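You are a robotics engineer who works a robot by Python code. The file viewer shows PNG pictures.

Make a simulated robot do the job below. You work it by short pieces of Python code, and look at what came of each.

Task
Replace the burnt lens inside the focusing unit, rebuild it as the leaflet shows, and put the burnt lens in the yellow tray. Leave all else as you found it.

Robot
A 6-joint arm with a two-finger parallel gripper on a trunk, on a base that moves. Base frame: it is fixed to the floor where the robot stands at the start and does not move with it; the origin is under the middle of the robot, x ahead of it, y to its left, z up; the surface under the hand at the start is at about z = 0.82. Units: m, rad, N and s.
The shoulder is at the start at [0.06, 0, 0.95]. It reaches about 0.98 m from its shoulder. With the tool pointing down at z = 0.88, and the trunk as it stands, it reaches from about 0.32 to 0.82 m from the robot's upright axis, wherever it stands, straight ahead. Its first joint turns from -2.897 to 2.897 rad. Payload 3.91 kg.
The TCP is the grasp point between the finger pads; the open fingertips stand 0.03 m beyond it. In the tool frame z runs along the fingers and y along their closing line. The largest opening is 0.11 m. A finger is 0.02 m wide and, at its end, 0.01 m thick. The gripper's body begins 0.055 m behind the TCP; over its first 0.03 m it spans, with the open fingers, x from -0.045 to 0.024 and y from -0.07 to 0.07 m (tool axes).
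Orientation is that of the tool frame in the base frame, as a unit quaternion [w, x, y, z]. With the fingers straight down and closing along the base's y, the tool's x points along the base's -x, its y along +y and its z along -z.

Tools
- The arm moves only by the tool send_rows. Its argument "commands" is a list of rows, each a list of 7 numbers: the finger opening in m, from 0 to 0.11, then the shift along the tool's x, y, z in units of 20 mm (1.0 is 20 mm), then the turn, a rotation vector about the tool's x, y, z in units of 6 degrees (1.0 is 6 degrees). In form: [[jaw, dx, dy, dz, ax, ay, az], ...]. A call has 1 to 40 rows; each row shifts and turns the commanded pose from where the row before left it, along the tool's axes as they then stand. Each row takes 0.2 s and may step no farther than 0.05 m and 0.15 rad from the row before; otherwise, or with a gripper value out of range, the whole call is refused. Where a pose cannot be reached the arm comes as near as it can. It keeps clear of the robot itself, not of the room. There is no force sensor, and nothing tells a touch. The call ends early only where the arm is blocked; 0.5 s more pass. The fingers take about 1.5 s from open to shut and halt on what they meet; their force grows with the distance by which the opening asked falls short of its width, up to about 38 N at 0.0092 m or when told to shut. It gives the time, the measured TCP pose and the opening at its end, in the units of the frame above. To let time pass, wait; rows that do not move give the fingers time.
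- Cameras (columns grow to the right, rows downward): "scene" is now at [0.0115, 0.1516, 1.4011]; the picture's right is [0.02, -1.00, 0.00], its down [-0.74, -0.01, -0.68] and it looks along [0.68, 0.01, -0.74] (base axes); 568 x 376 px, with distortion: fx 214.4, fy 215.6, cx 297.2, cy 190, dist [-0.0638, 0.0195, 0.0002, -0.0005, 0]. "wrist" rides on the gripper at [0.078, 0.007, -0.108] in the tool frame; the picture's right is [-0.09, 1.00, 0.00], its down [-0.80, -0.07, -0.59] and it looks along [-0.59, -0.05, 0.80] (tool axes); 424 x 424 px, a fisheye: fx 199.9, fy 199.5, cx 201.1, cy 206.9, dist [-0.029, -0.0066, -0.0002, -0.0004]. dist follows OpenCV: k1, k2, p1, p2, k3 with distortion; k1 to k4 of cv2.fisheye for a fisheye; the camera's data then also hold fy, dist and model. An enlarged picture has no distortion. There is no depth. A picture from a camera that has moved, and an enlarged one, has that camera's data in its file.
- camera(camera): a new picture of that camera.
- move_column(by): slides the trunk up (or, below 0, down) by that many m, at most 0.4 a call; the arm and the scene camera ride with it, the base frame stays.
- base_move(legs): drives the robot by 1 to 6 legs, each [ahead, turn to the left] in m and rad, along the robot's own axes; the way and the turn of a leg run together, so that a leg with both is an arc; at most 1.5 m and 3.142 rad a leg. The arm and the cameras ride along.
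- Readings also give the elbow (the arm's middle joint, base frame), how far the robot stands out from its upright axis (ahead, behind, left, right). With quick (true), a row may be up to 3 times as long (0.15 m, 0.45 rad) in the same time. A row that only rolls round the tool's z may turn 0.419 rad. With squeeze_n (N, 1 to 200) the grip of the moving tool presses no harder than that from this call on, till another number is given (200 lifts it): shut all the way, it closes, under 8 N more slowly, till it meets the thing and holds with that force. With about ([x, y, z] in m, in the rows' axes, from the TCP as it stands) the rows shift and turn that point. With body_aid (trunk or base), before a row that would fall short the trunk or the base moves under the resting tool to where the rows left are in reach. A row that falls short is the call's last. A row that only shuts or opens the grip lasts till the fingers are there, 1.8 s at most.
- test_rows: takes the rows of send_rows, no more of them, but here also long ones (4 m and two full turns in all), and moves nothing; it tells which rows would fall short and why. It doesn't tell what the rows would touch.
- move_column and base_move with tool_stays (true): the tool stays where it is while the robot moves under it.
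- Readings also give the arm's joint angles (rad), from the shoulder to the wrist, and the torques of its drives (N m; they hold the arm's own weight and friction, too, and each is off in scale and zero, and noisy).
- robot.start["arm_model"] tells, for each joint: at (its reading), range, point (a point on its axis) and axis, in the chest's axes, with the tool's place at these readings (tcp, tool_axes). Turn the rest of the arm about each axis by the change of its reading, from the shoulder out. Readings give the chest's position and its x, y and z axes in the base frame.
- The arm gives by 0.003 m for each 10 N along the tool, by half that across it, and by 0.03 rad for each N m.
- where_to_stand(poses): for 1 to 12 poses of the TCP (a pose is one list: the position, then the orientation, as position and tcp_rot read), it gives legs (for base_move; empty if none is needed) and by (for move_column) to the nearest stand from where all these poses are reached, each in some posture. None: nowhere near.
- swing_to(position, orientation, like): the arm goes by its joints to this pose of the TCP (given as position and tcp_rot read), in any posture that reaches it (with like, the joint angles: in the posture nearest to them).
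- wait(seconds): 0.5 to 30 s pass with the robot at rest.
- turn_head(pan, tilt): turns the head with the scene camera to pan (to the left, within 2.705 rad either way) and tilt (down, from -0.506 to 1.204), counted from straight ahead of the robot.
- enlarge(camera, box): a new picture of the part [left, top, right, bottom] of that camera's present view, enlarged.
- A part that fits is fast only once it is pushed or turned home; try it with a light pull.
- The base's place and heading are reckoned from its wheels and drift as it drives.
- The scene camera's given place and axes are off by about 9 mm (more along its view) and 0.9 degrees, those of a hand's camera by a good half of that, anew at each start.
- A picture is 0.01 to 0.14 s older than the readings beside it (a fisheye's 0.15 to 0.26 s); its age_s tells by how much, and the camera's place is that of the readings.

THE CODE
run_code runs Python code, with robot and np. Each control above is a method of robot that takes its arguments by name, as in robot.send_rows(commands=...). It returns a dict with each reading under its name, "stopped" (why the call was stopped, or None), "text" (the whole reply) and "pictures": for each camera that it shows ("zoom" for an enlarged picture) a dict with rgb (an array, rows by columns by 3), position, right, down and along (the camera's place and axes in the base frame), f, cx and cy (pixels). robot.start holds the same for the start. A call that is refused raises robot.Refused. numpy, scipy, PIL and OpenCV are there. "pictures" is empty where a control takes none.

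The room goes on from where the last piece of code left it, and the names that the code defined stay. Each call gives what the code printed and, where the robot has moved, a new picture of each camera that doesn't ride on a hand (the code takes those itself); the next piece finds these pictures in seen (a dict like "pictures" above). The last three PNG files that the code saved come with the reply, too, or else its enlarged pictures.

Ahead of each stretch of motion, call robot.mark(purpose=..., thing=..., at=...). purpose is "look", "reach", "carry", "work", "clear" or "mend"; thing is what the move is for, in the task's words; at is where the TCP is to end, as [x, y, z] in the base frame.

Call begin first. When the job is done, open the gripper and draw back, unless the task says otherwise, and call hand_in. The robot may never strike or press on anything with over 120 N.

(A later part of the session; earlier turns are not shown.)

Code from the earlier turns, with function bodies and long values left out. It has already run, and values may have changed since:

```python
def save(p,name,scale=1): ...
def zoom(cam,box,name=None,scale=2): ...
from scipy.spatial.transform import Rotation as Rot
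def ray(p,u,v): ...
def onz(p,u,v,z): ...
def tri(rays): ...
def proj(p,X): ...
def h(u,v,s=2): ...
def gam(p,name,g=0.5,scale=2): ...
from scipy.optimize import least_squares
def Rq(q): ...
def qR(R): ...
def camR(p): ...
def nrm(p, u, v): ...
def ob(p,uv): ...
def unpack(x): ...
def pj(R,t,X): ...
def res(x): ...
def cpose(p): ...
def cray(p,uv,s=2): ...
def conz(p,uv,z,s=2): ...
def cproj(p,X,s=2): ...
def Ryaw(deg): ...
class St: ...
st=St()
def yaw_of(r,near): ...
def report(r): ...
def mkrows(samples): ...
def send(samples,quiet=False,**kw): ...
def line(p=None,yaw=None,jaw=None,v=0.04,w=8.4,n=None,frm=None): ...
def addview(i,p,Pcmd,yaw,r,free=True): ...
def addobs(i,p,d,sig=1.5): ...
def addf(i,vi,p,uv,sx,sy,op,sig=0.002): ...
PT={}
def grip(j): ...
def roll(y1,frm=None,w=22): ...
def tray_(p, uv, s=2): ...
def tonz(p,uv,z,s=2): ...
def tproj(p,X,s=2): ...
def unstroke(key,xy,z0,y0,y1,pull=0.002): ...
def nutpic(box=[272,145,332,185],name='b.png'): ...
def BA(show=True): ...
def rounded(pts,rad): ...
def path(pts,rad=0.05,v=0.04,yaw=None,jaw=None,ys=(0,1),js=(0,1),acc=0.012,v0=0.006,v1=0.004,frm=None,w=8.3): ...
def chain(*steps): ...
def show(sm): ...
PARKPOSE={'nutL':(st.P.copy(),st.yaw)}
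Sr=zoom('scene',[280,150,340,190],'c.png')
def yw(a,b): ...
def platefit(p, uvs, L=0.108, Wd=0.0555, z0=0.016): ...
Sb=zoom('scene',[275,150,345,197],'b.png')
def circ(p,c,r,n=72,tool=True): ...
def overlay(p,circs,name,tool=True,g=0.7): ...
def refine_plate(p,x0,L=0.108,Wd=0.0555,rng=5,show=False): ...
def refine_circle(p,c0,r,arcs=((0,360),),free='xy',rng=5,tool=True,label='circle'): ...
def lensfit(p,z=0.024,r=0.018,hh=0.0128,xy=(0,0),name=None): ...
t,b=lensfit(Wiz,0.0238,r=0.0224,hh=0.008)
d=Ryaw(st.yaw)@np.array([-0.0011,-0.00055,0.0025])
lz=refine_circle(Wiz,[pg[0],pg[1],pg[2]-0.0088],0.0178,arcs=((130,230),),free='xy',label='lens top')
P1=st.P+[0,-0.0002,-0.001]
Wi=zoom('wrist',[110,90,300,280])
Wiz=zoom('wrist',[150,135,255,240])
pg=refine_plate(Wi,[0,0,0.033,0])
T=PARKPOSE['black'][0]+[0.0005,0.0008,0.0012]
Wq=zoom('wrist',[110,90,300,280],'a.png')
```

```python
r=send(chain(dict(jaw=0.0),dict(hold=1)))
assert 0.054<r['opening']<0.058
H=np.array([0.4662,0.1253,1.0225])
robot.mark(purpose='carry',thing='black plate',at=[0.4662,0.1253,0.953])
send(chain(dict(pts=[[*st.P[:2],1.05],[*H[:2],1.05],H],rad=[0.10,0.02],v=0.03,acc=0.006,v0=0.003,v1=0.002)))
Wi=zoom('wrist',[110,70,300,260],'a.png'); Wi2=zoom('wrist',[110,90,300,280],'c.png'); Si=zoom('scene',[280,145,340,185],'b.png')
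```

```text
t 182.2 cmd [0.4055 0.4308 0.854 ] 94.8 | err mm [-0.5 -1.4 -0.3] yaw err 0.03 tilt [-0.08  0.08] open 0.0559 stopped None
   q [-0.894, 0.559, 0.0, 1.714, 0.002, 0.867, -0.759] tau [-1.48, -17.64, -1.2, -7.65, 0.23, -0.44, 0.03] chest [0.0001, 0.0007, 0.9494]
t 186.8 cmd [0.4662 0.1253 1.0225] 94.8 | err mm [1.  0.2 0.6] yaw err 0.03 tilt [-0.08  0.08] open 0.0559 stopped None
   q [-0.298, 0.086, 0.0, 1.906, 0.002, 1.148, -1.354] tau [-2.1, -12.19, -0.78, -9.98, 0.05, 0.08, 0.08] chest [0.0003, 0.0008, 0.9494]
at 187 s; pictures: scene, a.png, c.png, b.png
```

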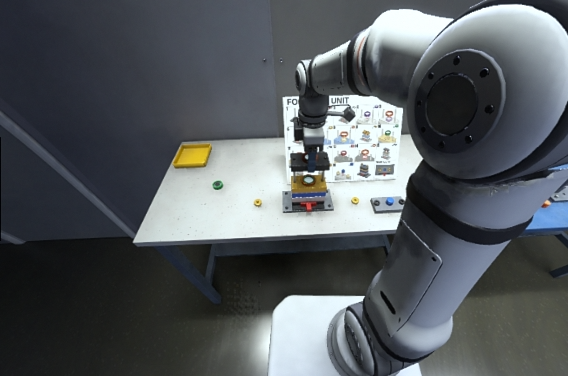

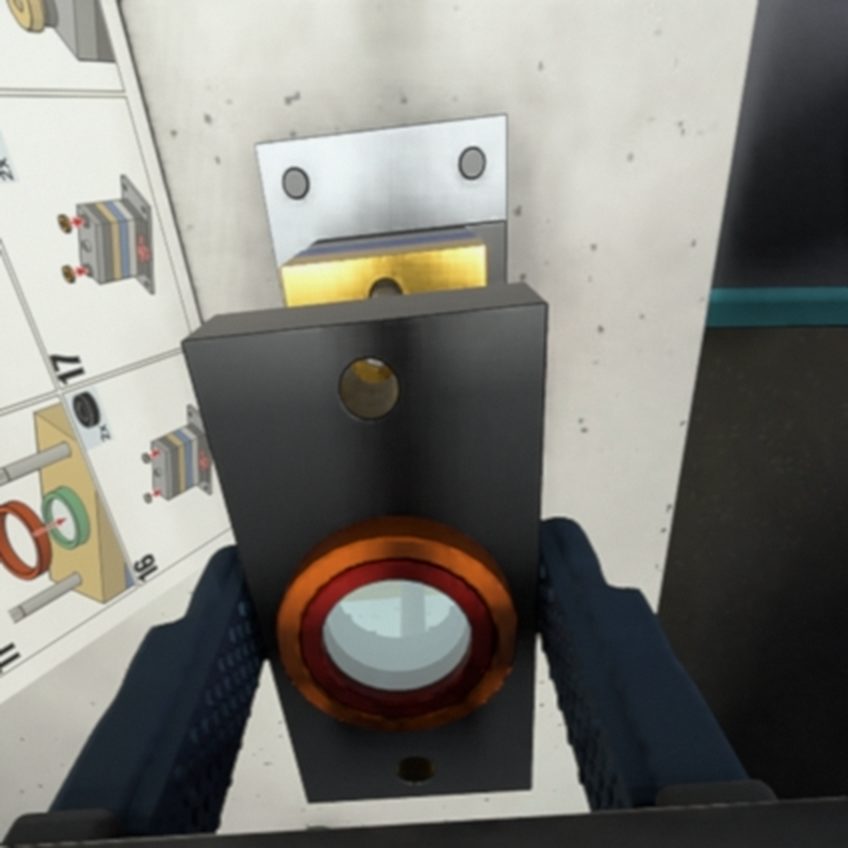

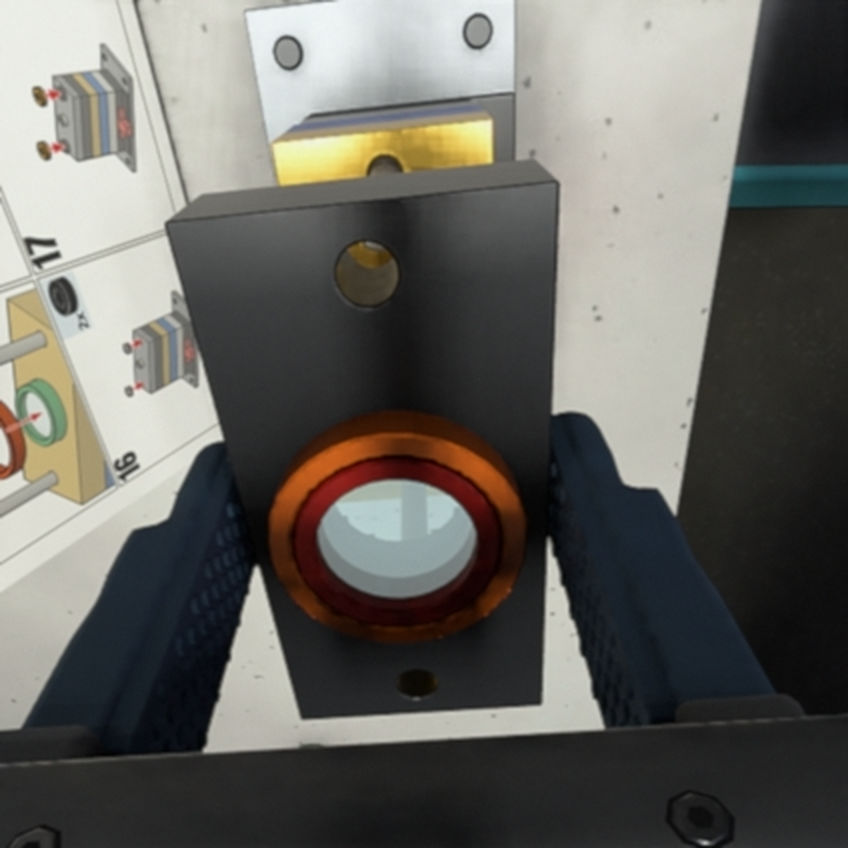

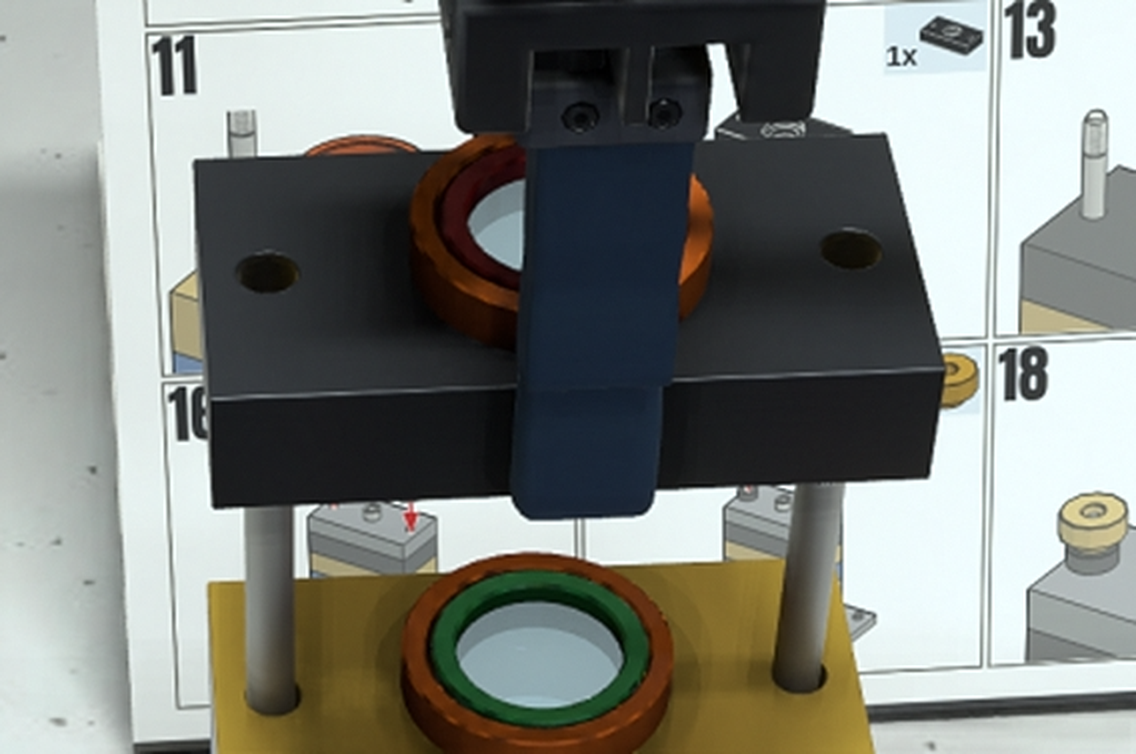

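```python
pf=platefit(Wi2,[(166,223),(559,181),(542,704),(300,718)],z0=0.013)
rd=np.array(st.last['position']); pw=rd+Rq(st.last['tcp_rot'])@pf[:3]; print('by reading',pw)
def scenefit(p,uvs,z):
    X=np.array([conz(p,uv,z) for uv in uvs]); c=X.mean(0); d=(X[0]+X[3]-X[1]-X[2])/2
    print('scene centre',c,'yaw',round(np.degrees(np.arctan2(-d[0],d[1])),2),'len',round(np.linalg.norm(d),4)); return c
scenefit(Si,[(194,160),(888,134),(944,366),(211,397)],pw[2])
scenefit(Sr,[(201,311),(853,287),(906,526),(215,553)],0.9591)
print('rod tips',conz(Sr,(266,326),0.9805),conz(Sr,(829,306),0.9805))
# camera pose from the fixed base plate
def fixedfit(p,d):
    def f(x):
        R=Rot.from_euler('z',x[3]).as_matrix()@Rq(st.last['tcp_rot']); P=np.array(st.last['position'])+x[:3]
        return np.r_[np.concatenate([tproj(p,R.T@(PT[k]-P))-np.array(uv) for k,uv in d.items()]),x[2]/0.0004,x[3]/0.005]
    s=least_squares(f,np.zeros(4),x_scale=0.01); print('pose corr mm/mrad',np.round(s.x*1000,2),np.round(s.fun,1)); return s.x
fixedfit(Wi,{'bBR':(256,144),'bFR':(508,115),'boltFR':(472,163)})
print('gold near corners',tonz(Wi2,(272,145),rd[2]-0.9185),tonz(Wi2,(493,117),rd[2]-0.9185))
```

```text
plate in tool mm [-0.51  0.01 12.92] yaw deg -0.13 res [ 0.4 -1.1 -0.7  0.3 -1.   0.3  1.5  1. ]
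by reading [0.4671 0.126  1.0102]
scene centre [0.4666 0.1256 1.0102] yaw 5.31 len 0.1078
scene centre [0.4664 0.1256 0.9591] yaw 4.9 len 0.1077
rod tips [0.4625 0.1698 0.9805] [0.4699 0.082  0.9805]
pose corr mm/mrad [ 1.38 -1.17  0.18  0.13] [-1.6 -0.  -1.   0.   2.6  0.2  0.4  0. ]
gold near corners [ 0.053  -0.027   0.1046] [0.054  0.0282 0.1046]
at 187 s; pictures: none, as the robot has not moved
```

```python
P1=st.P+[-0.0004,0,-0.004]
send(chain(dict(p=P1,n=1),dict(p=P1-[0,0,0.011],n=5)))
r=st.last
if r['position'][2]-st.P[2]<0.002 and r['joint torques'][3]<-8.3:
    send(chain(dict(pts=[[*st.P[:2],0.9660]],v=0.012,acc=0.004,v0=0.003,v1=0.002)))
Wi2=zoom('wrist',[110,90,300,280],'a.png'); Si=zoom('scene',[280,155,340,195],'b.png')
```

```text
t 188.1 cmd [0.4658 0.1253 1.0075] 94.8 | err mm [0.6 0.3 1. ] yaw err 0.03 tilt [-0.08  0.08] open 0.0559 stopped None
   q [-0.3, 0.098, 0.0, 1.934, 0.002, 1.108, -1.354] tau [-1.52, -10.97, -1.14, -9.48, 0.1, -0.14, 0.06] chest [0.0002, 0.0007, 0.9494]
t 189.7 cmd [0.4658 0.1253 0.966 ] 94.8 | err mm [0.6 0.5 0. ] yaw err 0.03 tilt [-0.08  0.08] open 0.0559 stopped None
   q [-0.3, 0.141, 0.0, 2.004, 0.002, 0.997, -1.354] tau [-1.43, -12.06, -0.94, -8.87, 0.15, -0.03, 0.06] chest [0.0002, 0.0007, 0.9494]
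at 190 s; pictures: scene, a.png, b.png
```

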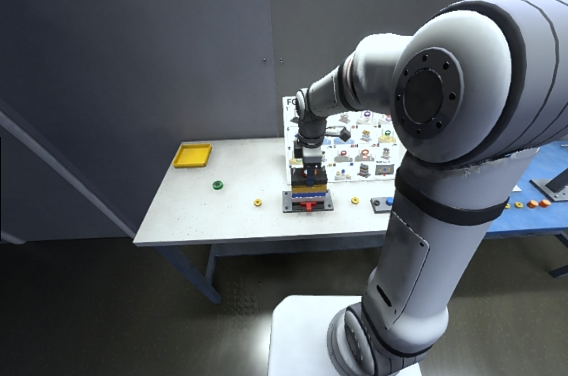

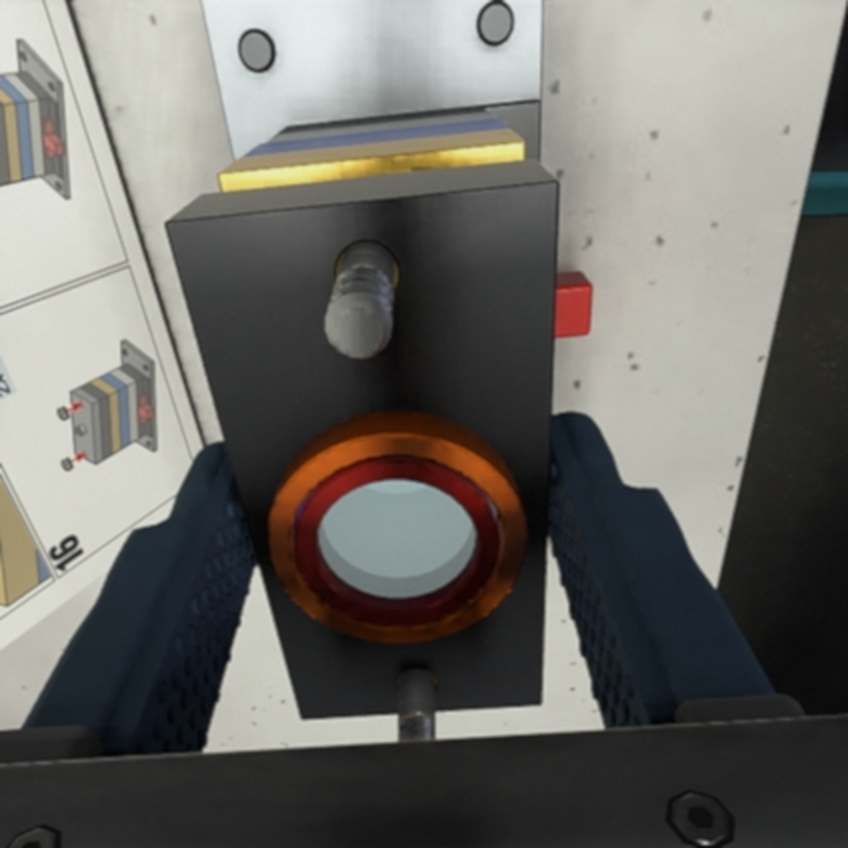

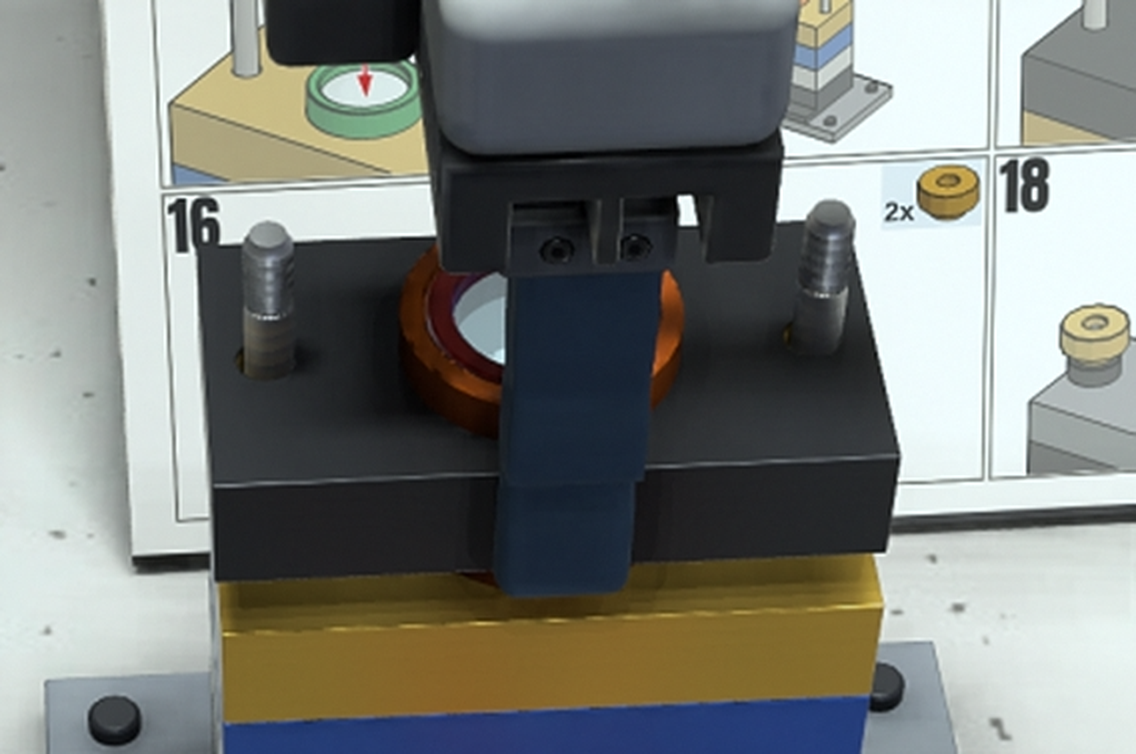

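```python
P1=st.P+[0.0001,-0.0009,-0.0015]
send(chain(dict(p=P1,n=2),dict(p=[*P1[:2],0.9520],n=6),dict(hold=1)))
Wi2=zoom('wrist',[110,90,300,280],'a.png'); Si=zoom('scene',[280,155,340,195],'b.png')
```

```text
t 191.6 cmd [0.4659 0.1244 0.952 ] 94.8 | err mm [0.5 1.7 2.8] yaw err -0.13 tilt [ 0. -0.] open 0.0559 stopped None
   q [-0.298, 0.154, 0.0, 2.025, 0.002, 0.962, -1.354] tau [-2.34, -11.0, -0.96, -7.57, -0.31, 0.89, 0.17] chest [0.0003, 0.0007, 0.9495]
at 192 s; pictures: scene, a.png, b.png
```

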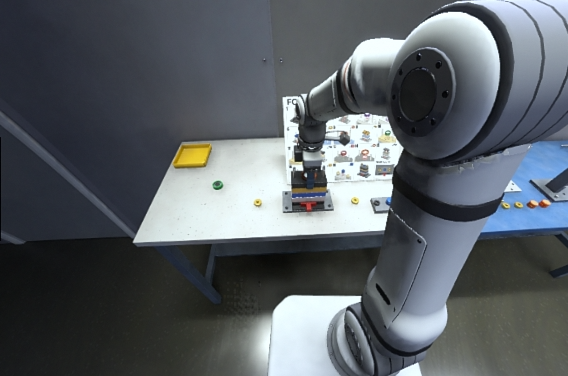

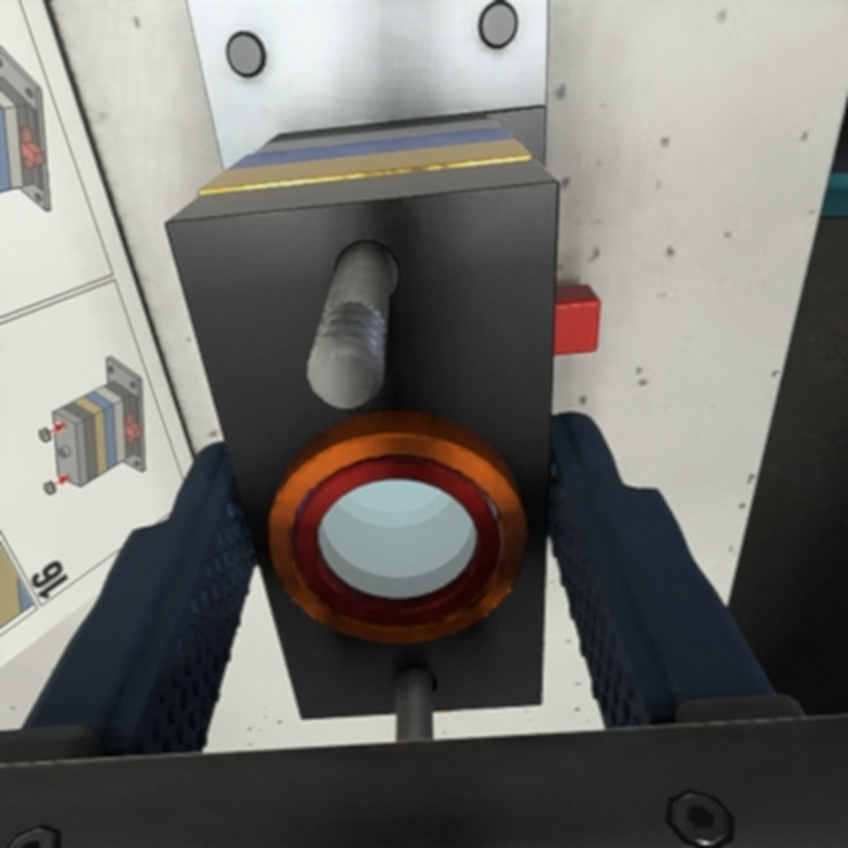

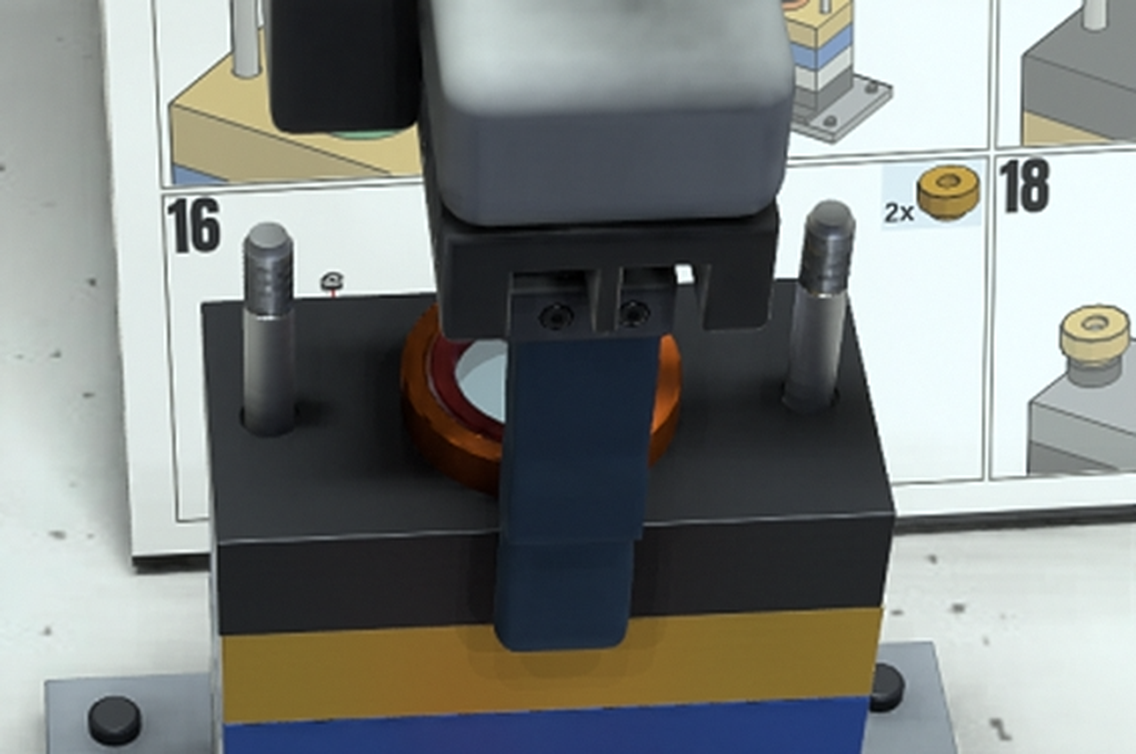

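```python
print('now',[conz(Si,uv,0.9408) for uv in ((218,543),(895,511),(201,303))]); print('was',[conz(Sb,uv,0.9408) for uv in ((271,537),(845,512),(257,337))])
send(chain(dict(p=st.P+[0,0,0.001],n=1),dict(jaw=0.072)))
T=PARKPOSE['top'][0]+[-0.0005,-0.0018,0.0003]
robot.mark(purpose='reach',thing='top plate',at=T.tolist())
send(chain(dict(pts=[[*st.P[:2],1.035],[*T[:2],1.035],T],rad=[0.025,0.10],yaw=95.0,v1=0.002)))
Wq=zoom('wrist',[110,90,300,280],'a.png'); Sb5=zoom('scene',[275,150,345,197],'b.png')
pf=refine_plate(Wq,[0,0,0.017,0])
```

```text
now [array([0.4336, 0.1767, 0.9408]), array([0.4439, 0.0695, 0.9408]), array([0.4888, 0.1819, 0.9408])]
was [array([0.4349, 0.1766, 0.9408]), array([0.4446, 0.0695, 0.9408]), array([0.4891, 0.1817, 0.9408])]
t 192.3 cmd [0.4659 0.1244 0.953 ] 94.8 | err mm [-0.9  1.3  1.3] yaw err -0.13 tilt [-0.08  0.08] open 0.0719 stopped None
   q [-0.3, 0.154, 0.0, 2.026, 0.002, 0.962, -1.353] tau [-1.94, -11.62, -0.92, -8.2, -0.02, -0.14, 0.07] chest [0.0001, 0.0007, 0.9494]
t 195.9 cmd [ 0.4495 -0.1518  0.8543] 95.0 | err mm [1.1 1.1 1.1] yaw err -0.06 tilt [0.16 0.01] open 0.0719 stopped None
   q [0.368, 0.295, 0.0, 2.155, 0.002, 0.689, -2.028] tau [-1.14, -12.93, -0.91, -6.3, 0.13, -0.12, 0.06] chest [0.0001, 0.0006, 0.9495]
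plate in tool mm [ 1.79  0.29 18.4 ] yaw 0.31 med res 0.34
at 196 s; pictures: scene, a.png, b.png
```

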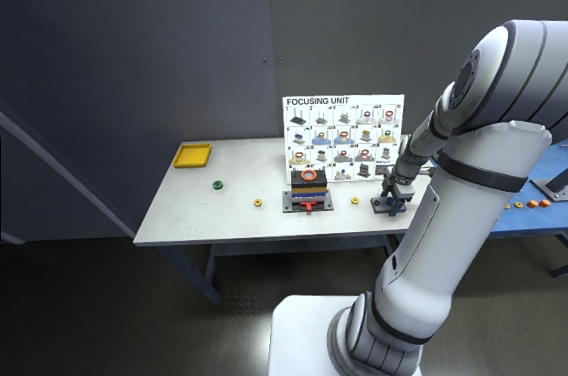

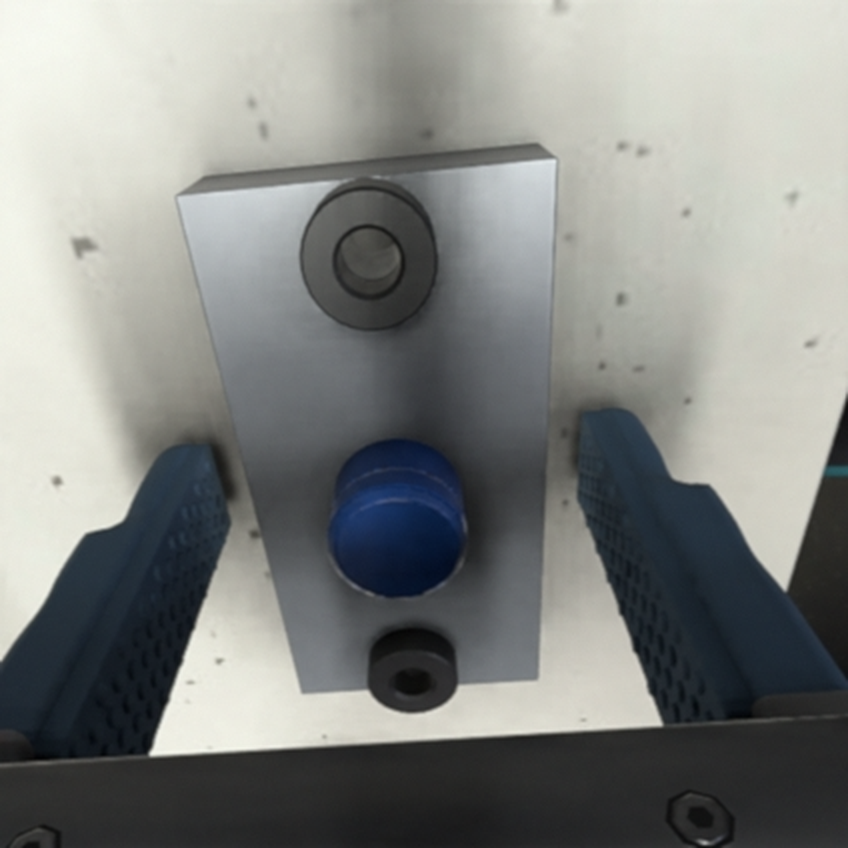

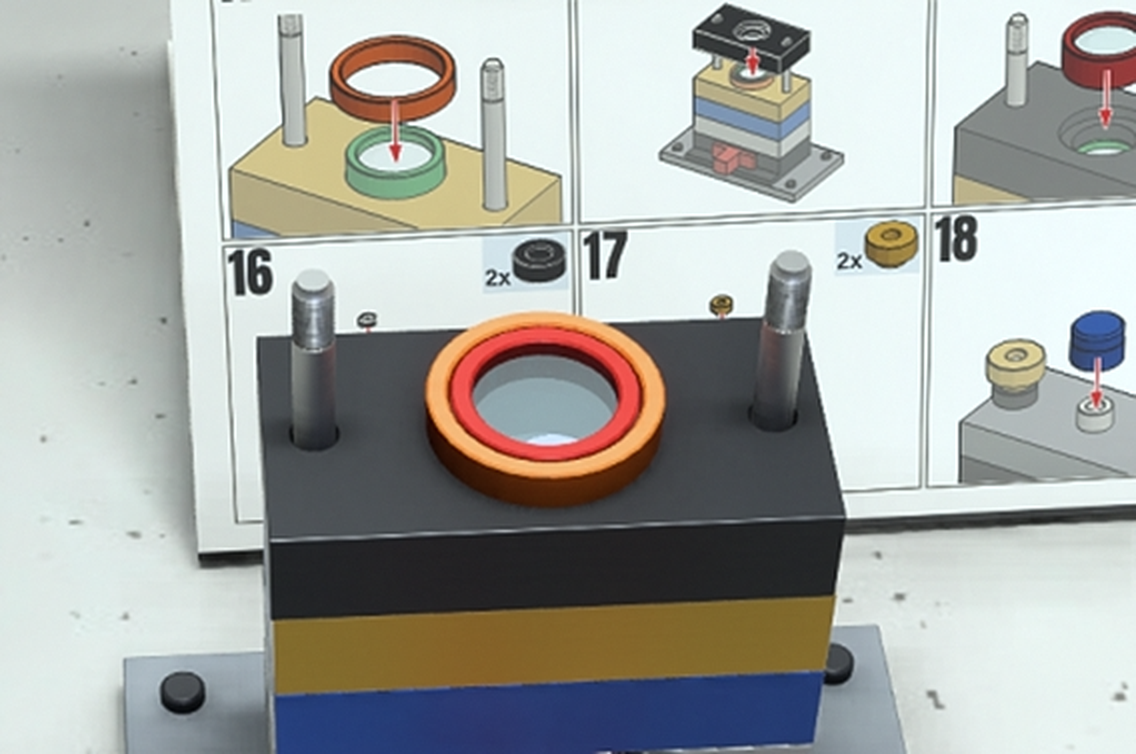

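```python
r=send(chain(dict(jaw=0.0),dict(hold=1)))
assert 0.054<r['opening']<0.058
H=np.array([0.4655,0.1268,1.0235])
robot.mark(purpose='carry',thing='top plate',at=[0.4655,0.1268,0.977])
send(chain(dict(pts=[[*st.P[:2],1.05],[*H[:2],1.05],H],rad=[0.10,0.02],v=0.03,acc=0.006,v0=0.002,v1=0.002)))
Wi=zoom('wrist',[110,70,300,260],'a.png'); Wi2=zoom('wrist',[110,90,300,280],'c.png'); Si=zoom('scene',[280,145,340,185],'b.png')
```

```text
t 197.5 cmd [ 0.4495 -0.1518  0.8543] 95.0 | err mm [1.4 1.1 1.1] yaw err -0.06 tilt [0.16 0.01] open 0.0558 stopped None
   q [0.368, 0.297, 0.0, 2.155, 0.0, 0.691, -2.028] tau [-1.43, -13.36, -0.86, -7.2, 0.07, -0.05, 0.11] chest [0.0002, 0.0006, 0.9494]
t 201.8 cmd [0.4655 0.1268 1.0235] 95.0 | err mm [-0.5  0.1  0.3] yaw err -0.06 tilt [0.16 0.01] open 0.0558 stopped None
   q [-0.302, 0.082, 0.0, 1.908, 0.0, 1.154, -1.356] tau [-0.79, -11.46, -0.52, -9.49, 0.08, -0.13, 0.05] chest [0.0002, 0.0007, 0.9494]
at 202 s; pictures: scene, a.png, c.png, b.png
```

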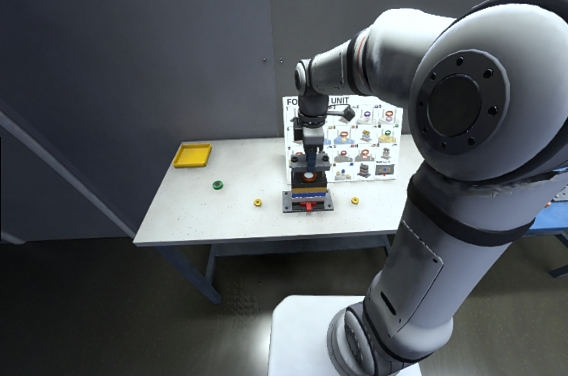

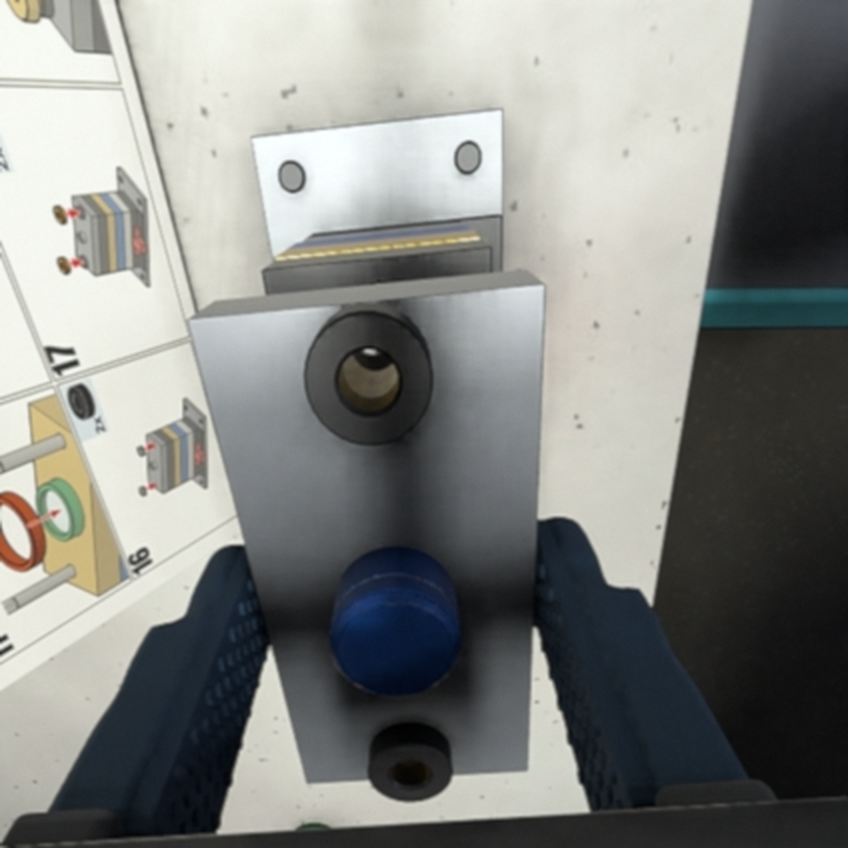

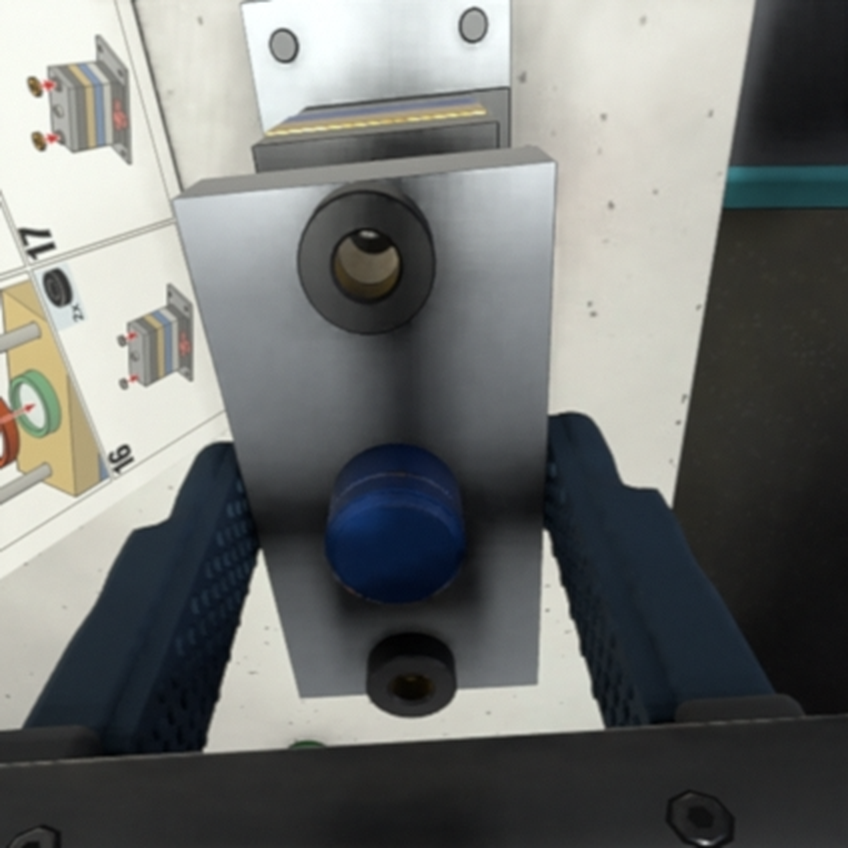

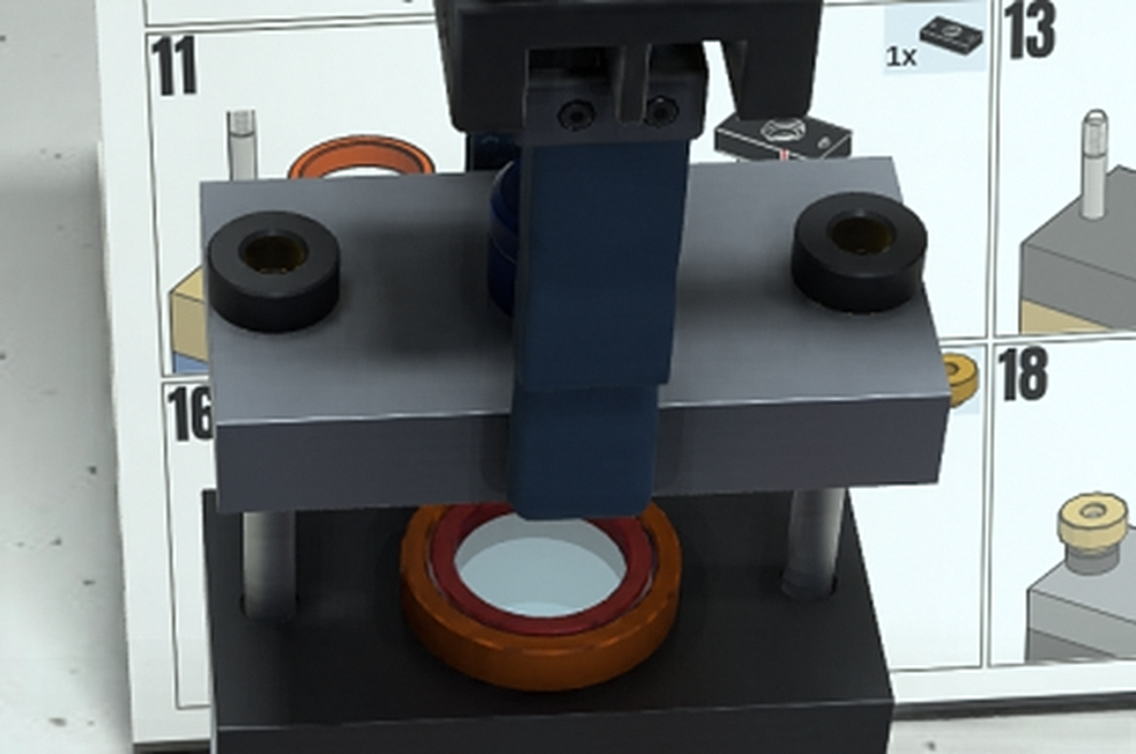

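```python
pf=platefit(Wi2,[(173,199),(555,162),(537,684),(300,697)],z0=0.018)
rd=np.array(st.last['position']); pw=rd+Rq(st.last['tcp_rot'])@pf[:3]; print('by reading',pw)
c=scenefit(Si,[(200,183),(892,157),(949,394),(218,426)],pw[2])
for s_ in (1,-1):
    sp=refine_circle(Wi2,[pf[0]+s_*0.044,0,pf[2]-0.008],0.010,arcs=((100,260),),free='xy',label='spacer %d'%s_)
    print('  rel to hole',np.round((sp[:2]-[pf[0]+s_*0.044,pf[1]+s_*0.044*pf[3]])*1000,2))
print('spacers scene',conz(Si,(273,256),pw[2]+0.008),conz(Si,(861,235),pw[2]+0.008))
fixedfit(Wi,{'bBR':(252,137),'bFR':(502,109),'boltFR':(467,157)});
```

```text
plate in tool mm [ 1.45 -0.04 17.58] yaw deg 0.26 res [ 0.1  0.1  0.1 -0.2 -0.8 -0.3  0.5  0.6]
by reading [0.4652 0.1255 1.0062]
scene centre [0.4654 0.1245 1.0062] yaw 5.34 len 0.1079
spacer 1 [45.56  0.1   9.58 10.  ] med res 0.18
  rel to hole [ 0.11 -0.06]
spacer -1 [-42.17  -1.04   9.58  10.  ] med res 0.2
  rel to hole [ 0.37 -0.8 ]
spacers scene [0.4615 0.1685 1.0142] [0.4691 0.0805 1.0142]
pose corr mm/mrad [ 0.72 -0.52  0.33  0.31] [-2.7  0.2  0.1  0.   2.5  0.2  0.8  0.1]
at 202 s; pictures: none, as the robot has not moved
```

```python
P1=st.P+[0.0008,0.0008,-0.003]
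send(chain(dict(p=P1,n=2),dict(p=[*P1[:2],1.0085],n=5)))
r=st.last
if r['position'][2]-st.P[2]<0.002 and r['joint torques'][3]<-8.3:
    send(chain(dict(p=[*st.P[:2],1.000],n=2),dict(p=[*st.P[:2],0.9885],n=7)))
Wi2=zoom('wrist',[110,90,300,280],'a.png'); Si=zoom('scene',[280,150,340,190],'b.png')
```

```text
t 203.5 cmd [0.4663 0.1276 1.0085] 95.0 | err mm [-0.1  0.8 -0.2] yaw err -0.06 tilt [0.16 0.01] open 0.0558 stopped None
   q [-0.304, 0.099, 0.0, 1.93, 0.0, 1.114, -1.354] tau [-1.55, -11.45, -1.18, -9.24, 0.08, -0.1, 0.09] chest [0.0002, 0.0007, 0.9494]
t 205.6 cmd [0.4663 0.1276 0.9885] 95.0 | err mm [1.  0.3 1.7] yaw err -0.06 tilt [0.16 0.01] open 0.0558 stopped None
   q [-0.305, 0.117, 0.0, 1.963, 0.0, 1.061, -1.354] tau [-1.94, -11.23, -1.1, -9.16, 0.03, -0.01, 0.17] chest [0.0002, 0.0007, 0.9494]
at 206 s; pictures: scene, a.png, b.png
```

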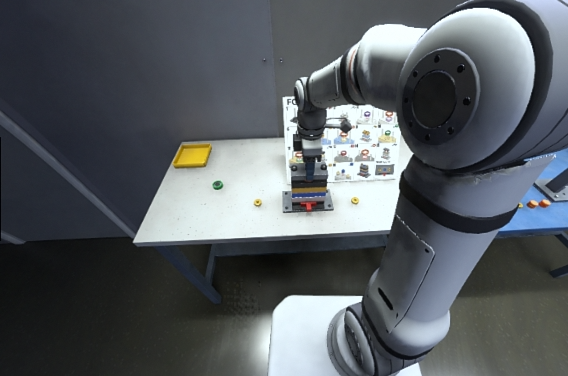

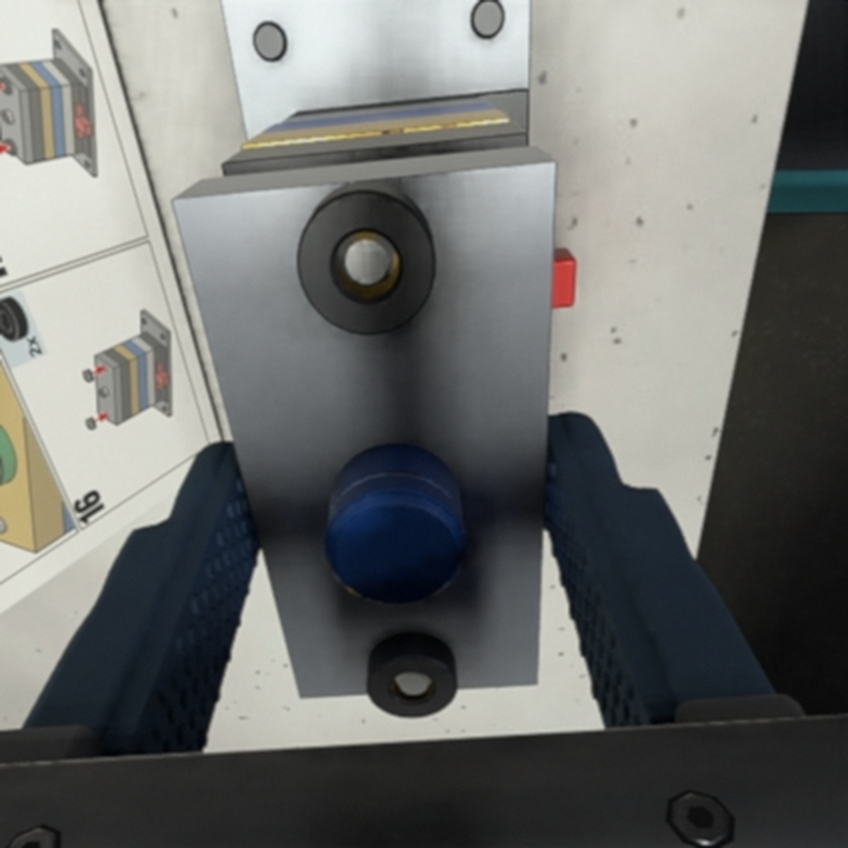

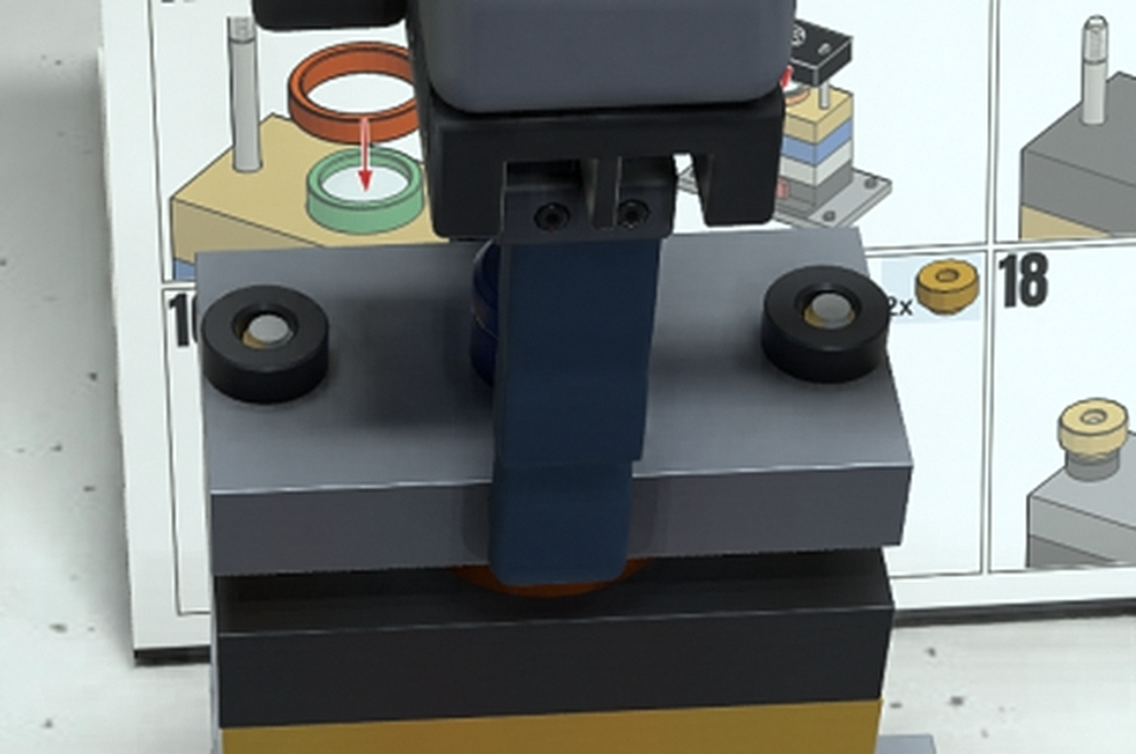

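```python
P1=st.P+[-0.0004,-0.0006,-0.0015]
send(chain(dict(p=P1,n=1),dict(p=[*P1[:2],0.9750],n=6),dict(hold=1)))
Wi2=zoom('wrist',[110,90,300,280],'a.png'); Si=zoom('scene',[275,150,345,197],'b.png')
```

```text
t 207.4 cmd [0.4659 0.127  0.975 ] 95.0 | err mm [0.6 0.2 2.6] yaw err -0.06 tilt [0.16 0.01] open 0.0558 stopped None
   q [-0.304, 0.129, 0.0, 1.986, 0.0, 1.026, -1.354] tau [-1.48, -11.26, -1.08, -9.14, 0.02, 0.05, 0.12] chest [0.0001, 0.0007, 0.9494]
at 207 s; pictures: scene, a.png, b.png
```

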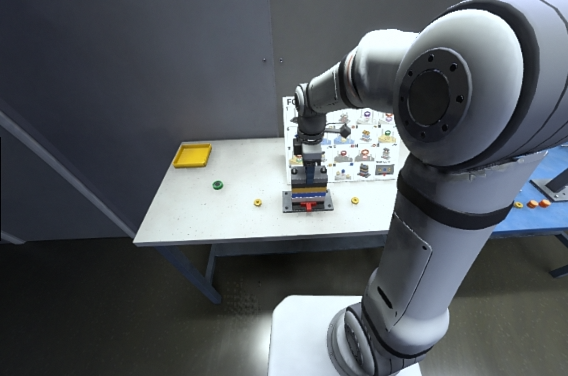

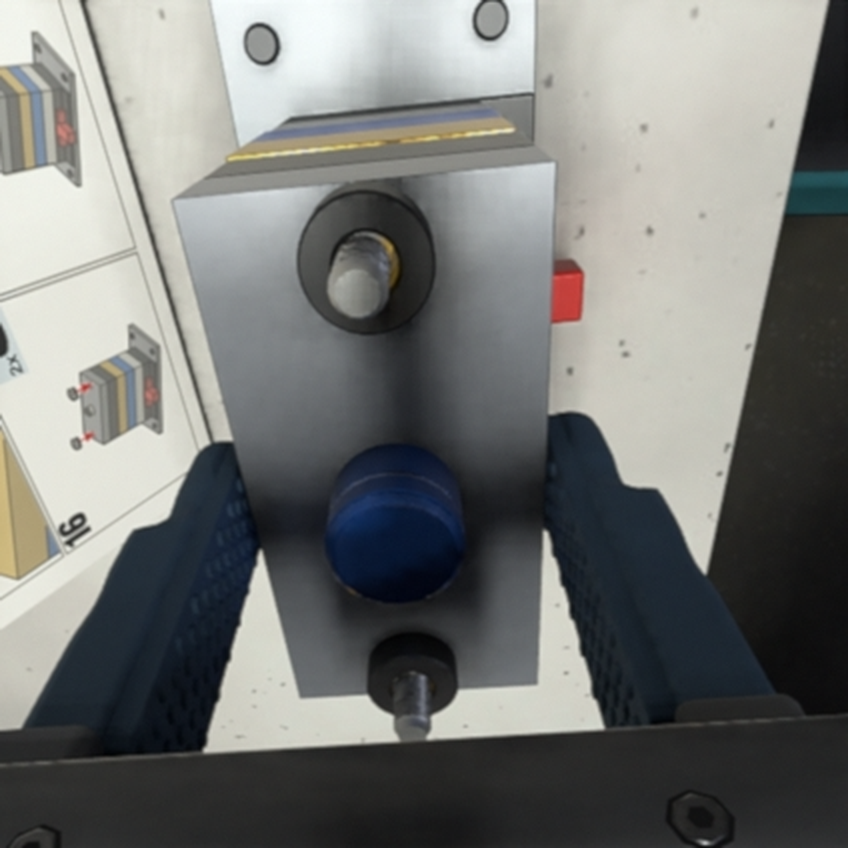

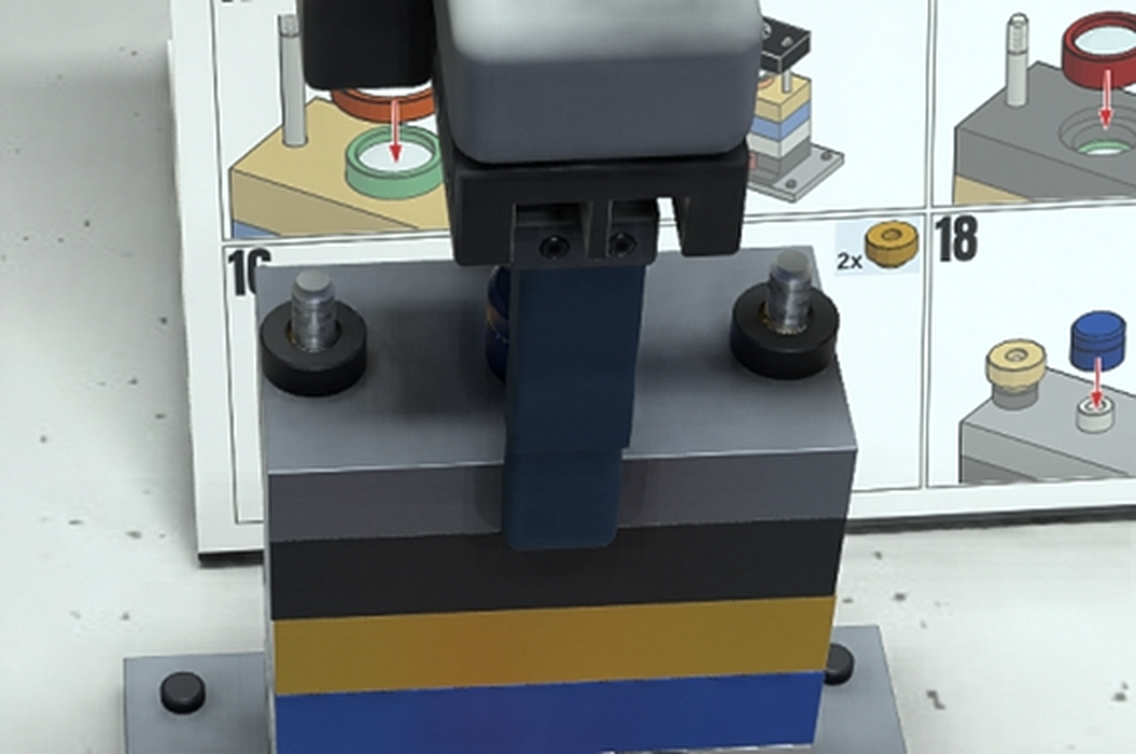

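```python
send(chain(dict(p=st.P+[0,0,-0.0012],n=1),dict(hold=1),dict(jaw=0.07)))
T=PARKPOSE['nutR'][0]+[0.0003,0,0.0002]
robot.mark(purpose='reach',thing='right thumb nut',at=T.tolist())
send(chain(dict(pts=[[*st.P[:2],1.04],[*T[:2],1.04],T],rad=[0.025,0.07],yaw=150,ys=(0.15,0.75),jaw=0.037,js=(0.25,0.7),v1=0.002)))
Wq=zoom('wrist',[150,140,255,245],'a.png'); Sb6=zoom('scene',[280,150,340,190],'b.png')
```

```text
t 208.3 cmd [0.4659 0.127  0.9738] 95.0 | err mm [-0.3  1.7  1.1] yaw err -0.06 tilt [0.16 0.01] open 0.0701 stopped None
   q [-0.305, 0.131, 0.0, 1.99, 0.0, 1.021, -1.354] tau [-0.93, -10.6, -0.86, -8.27, 0.13, -0.05, 0.1] chest [0.0002, 0.0007, 0.9494]
t 211.4 cmd [ 0.4653 -0.04    0.8543] 150.0 | err mm [0.3 0.6 0.2] yaw err -0.02 tilt [0.03 0.11] open 0.0373 stopped None
   q [0.098, 0.276, 0.0, 2.189, 0.003, 0.677, -2.717] tau [-0.62, -12.53, -1.09, -6.46, 0.17, -0.12, 0.07] chest [0.0002, 0.0006, 0.9495]
at 211 s; pictures: scene, a.png, b.png
```

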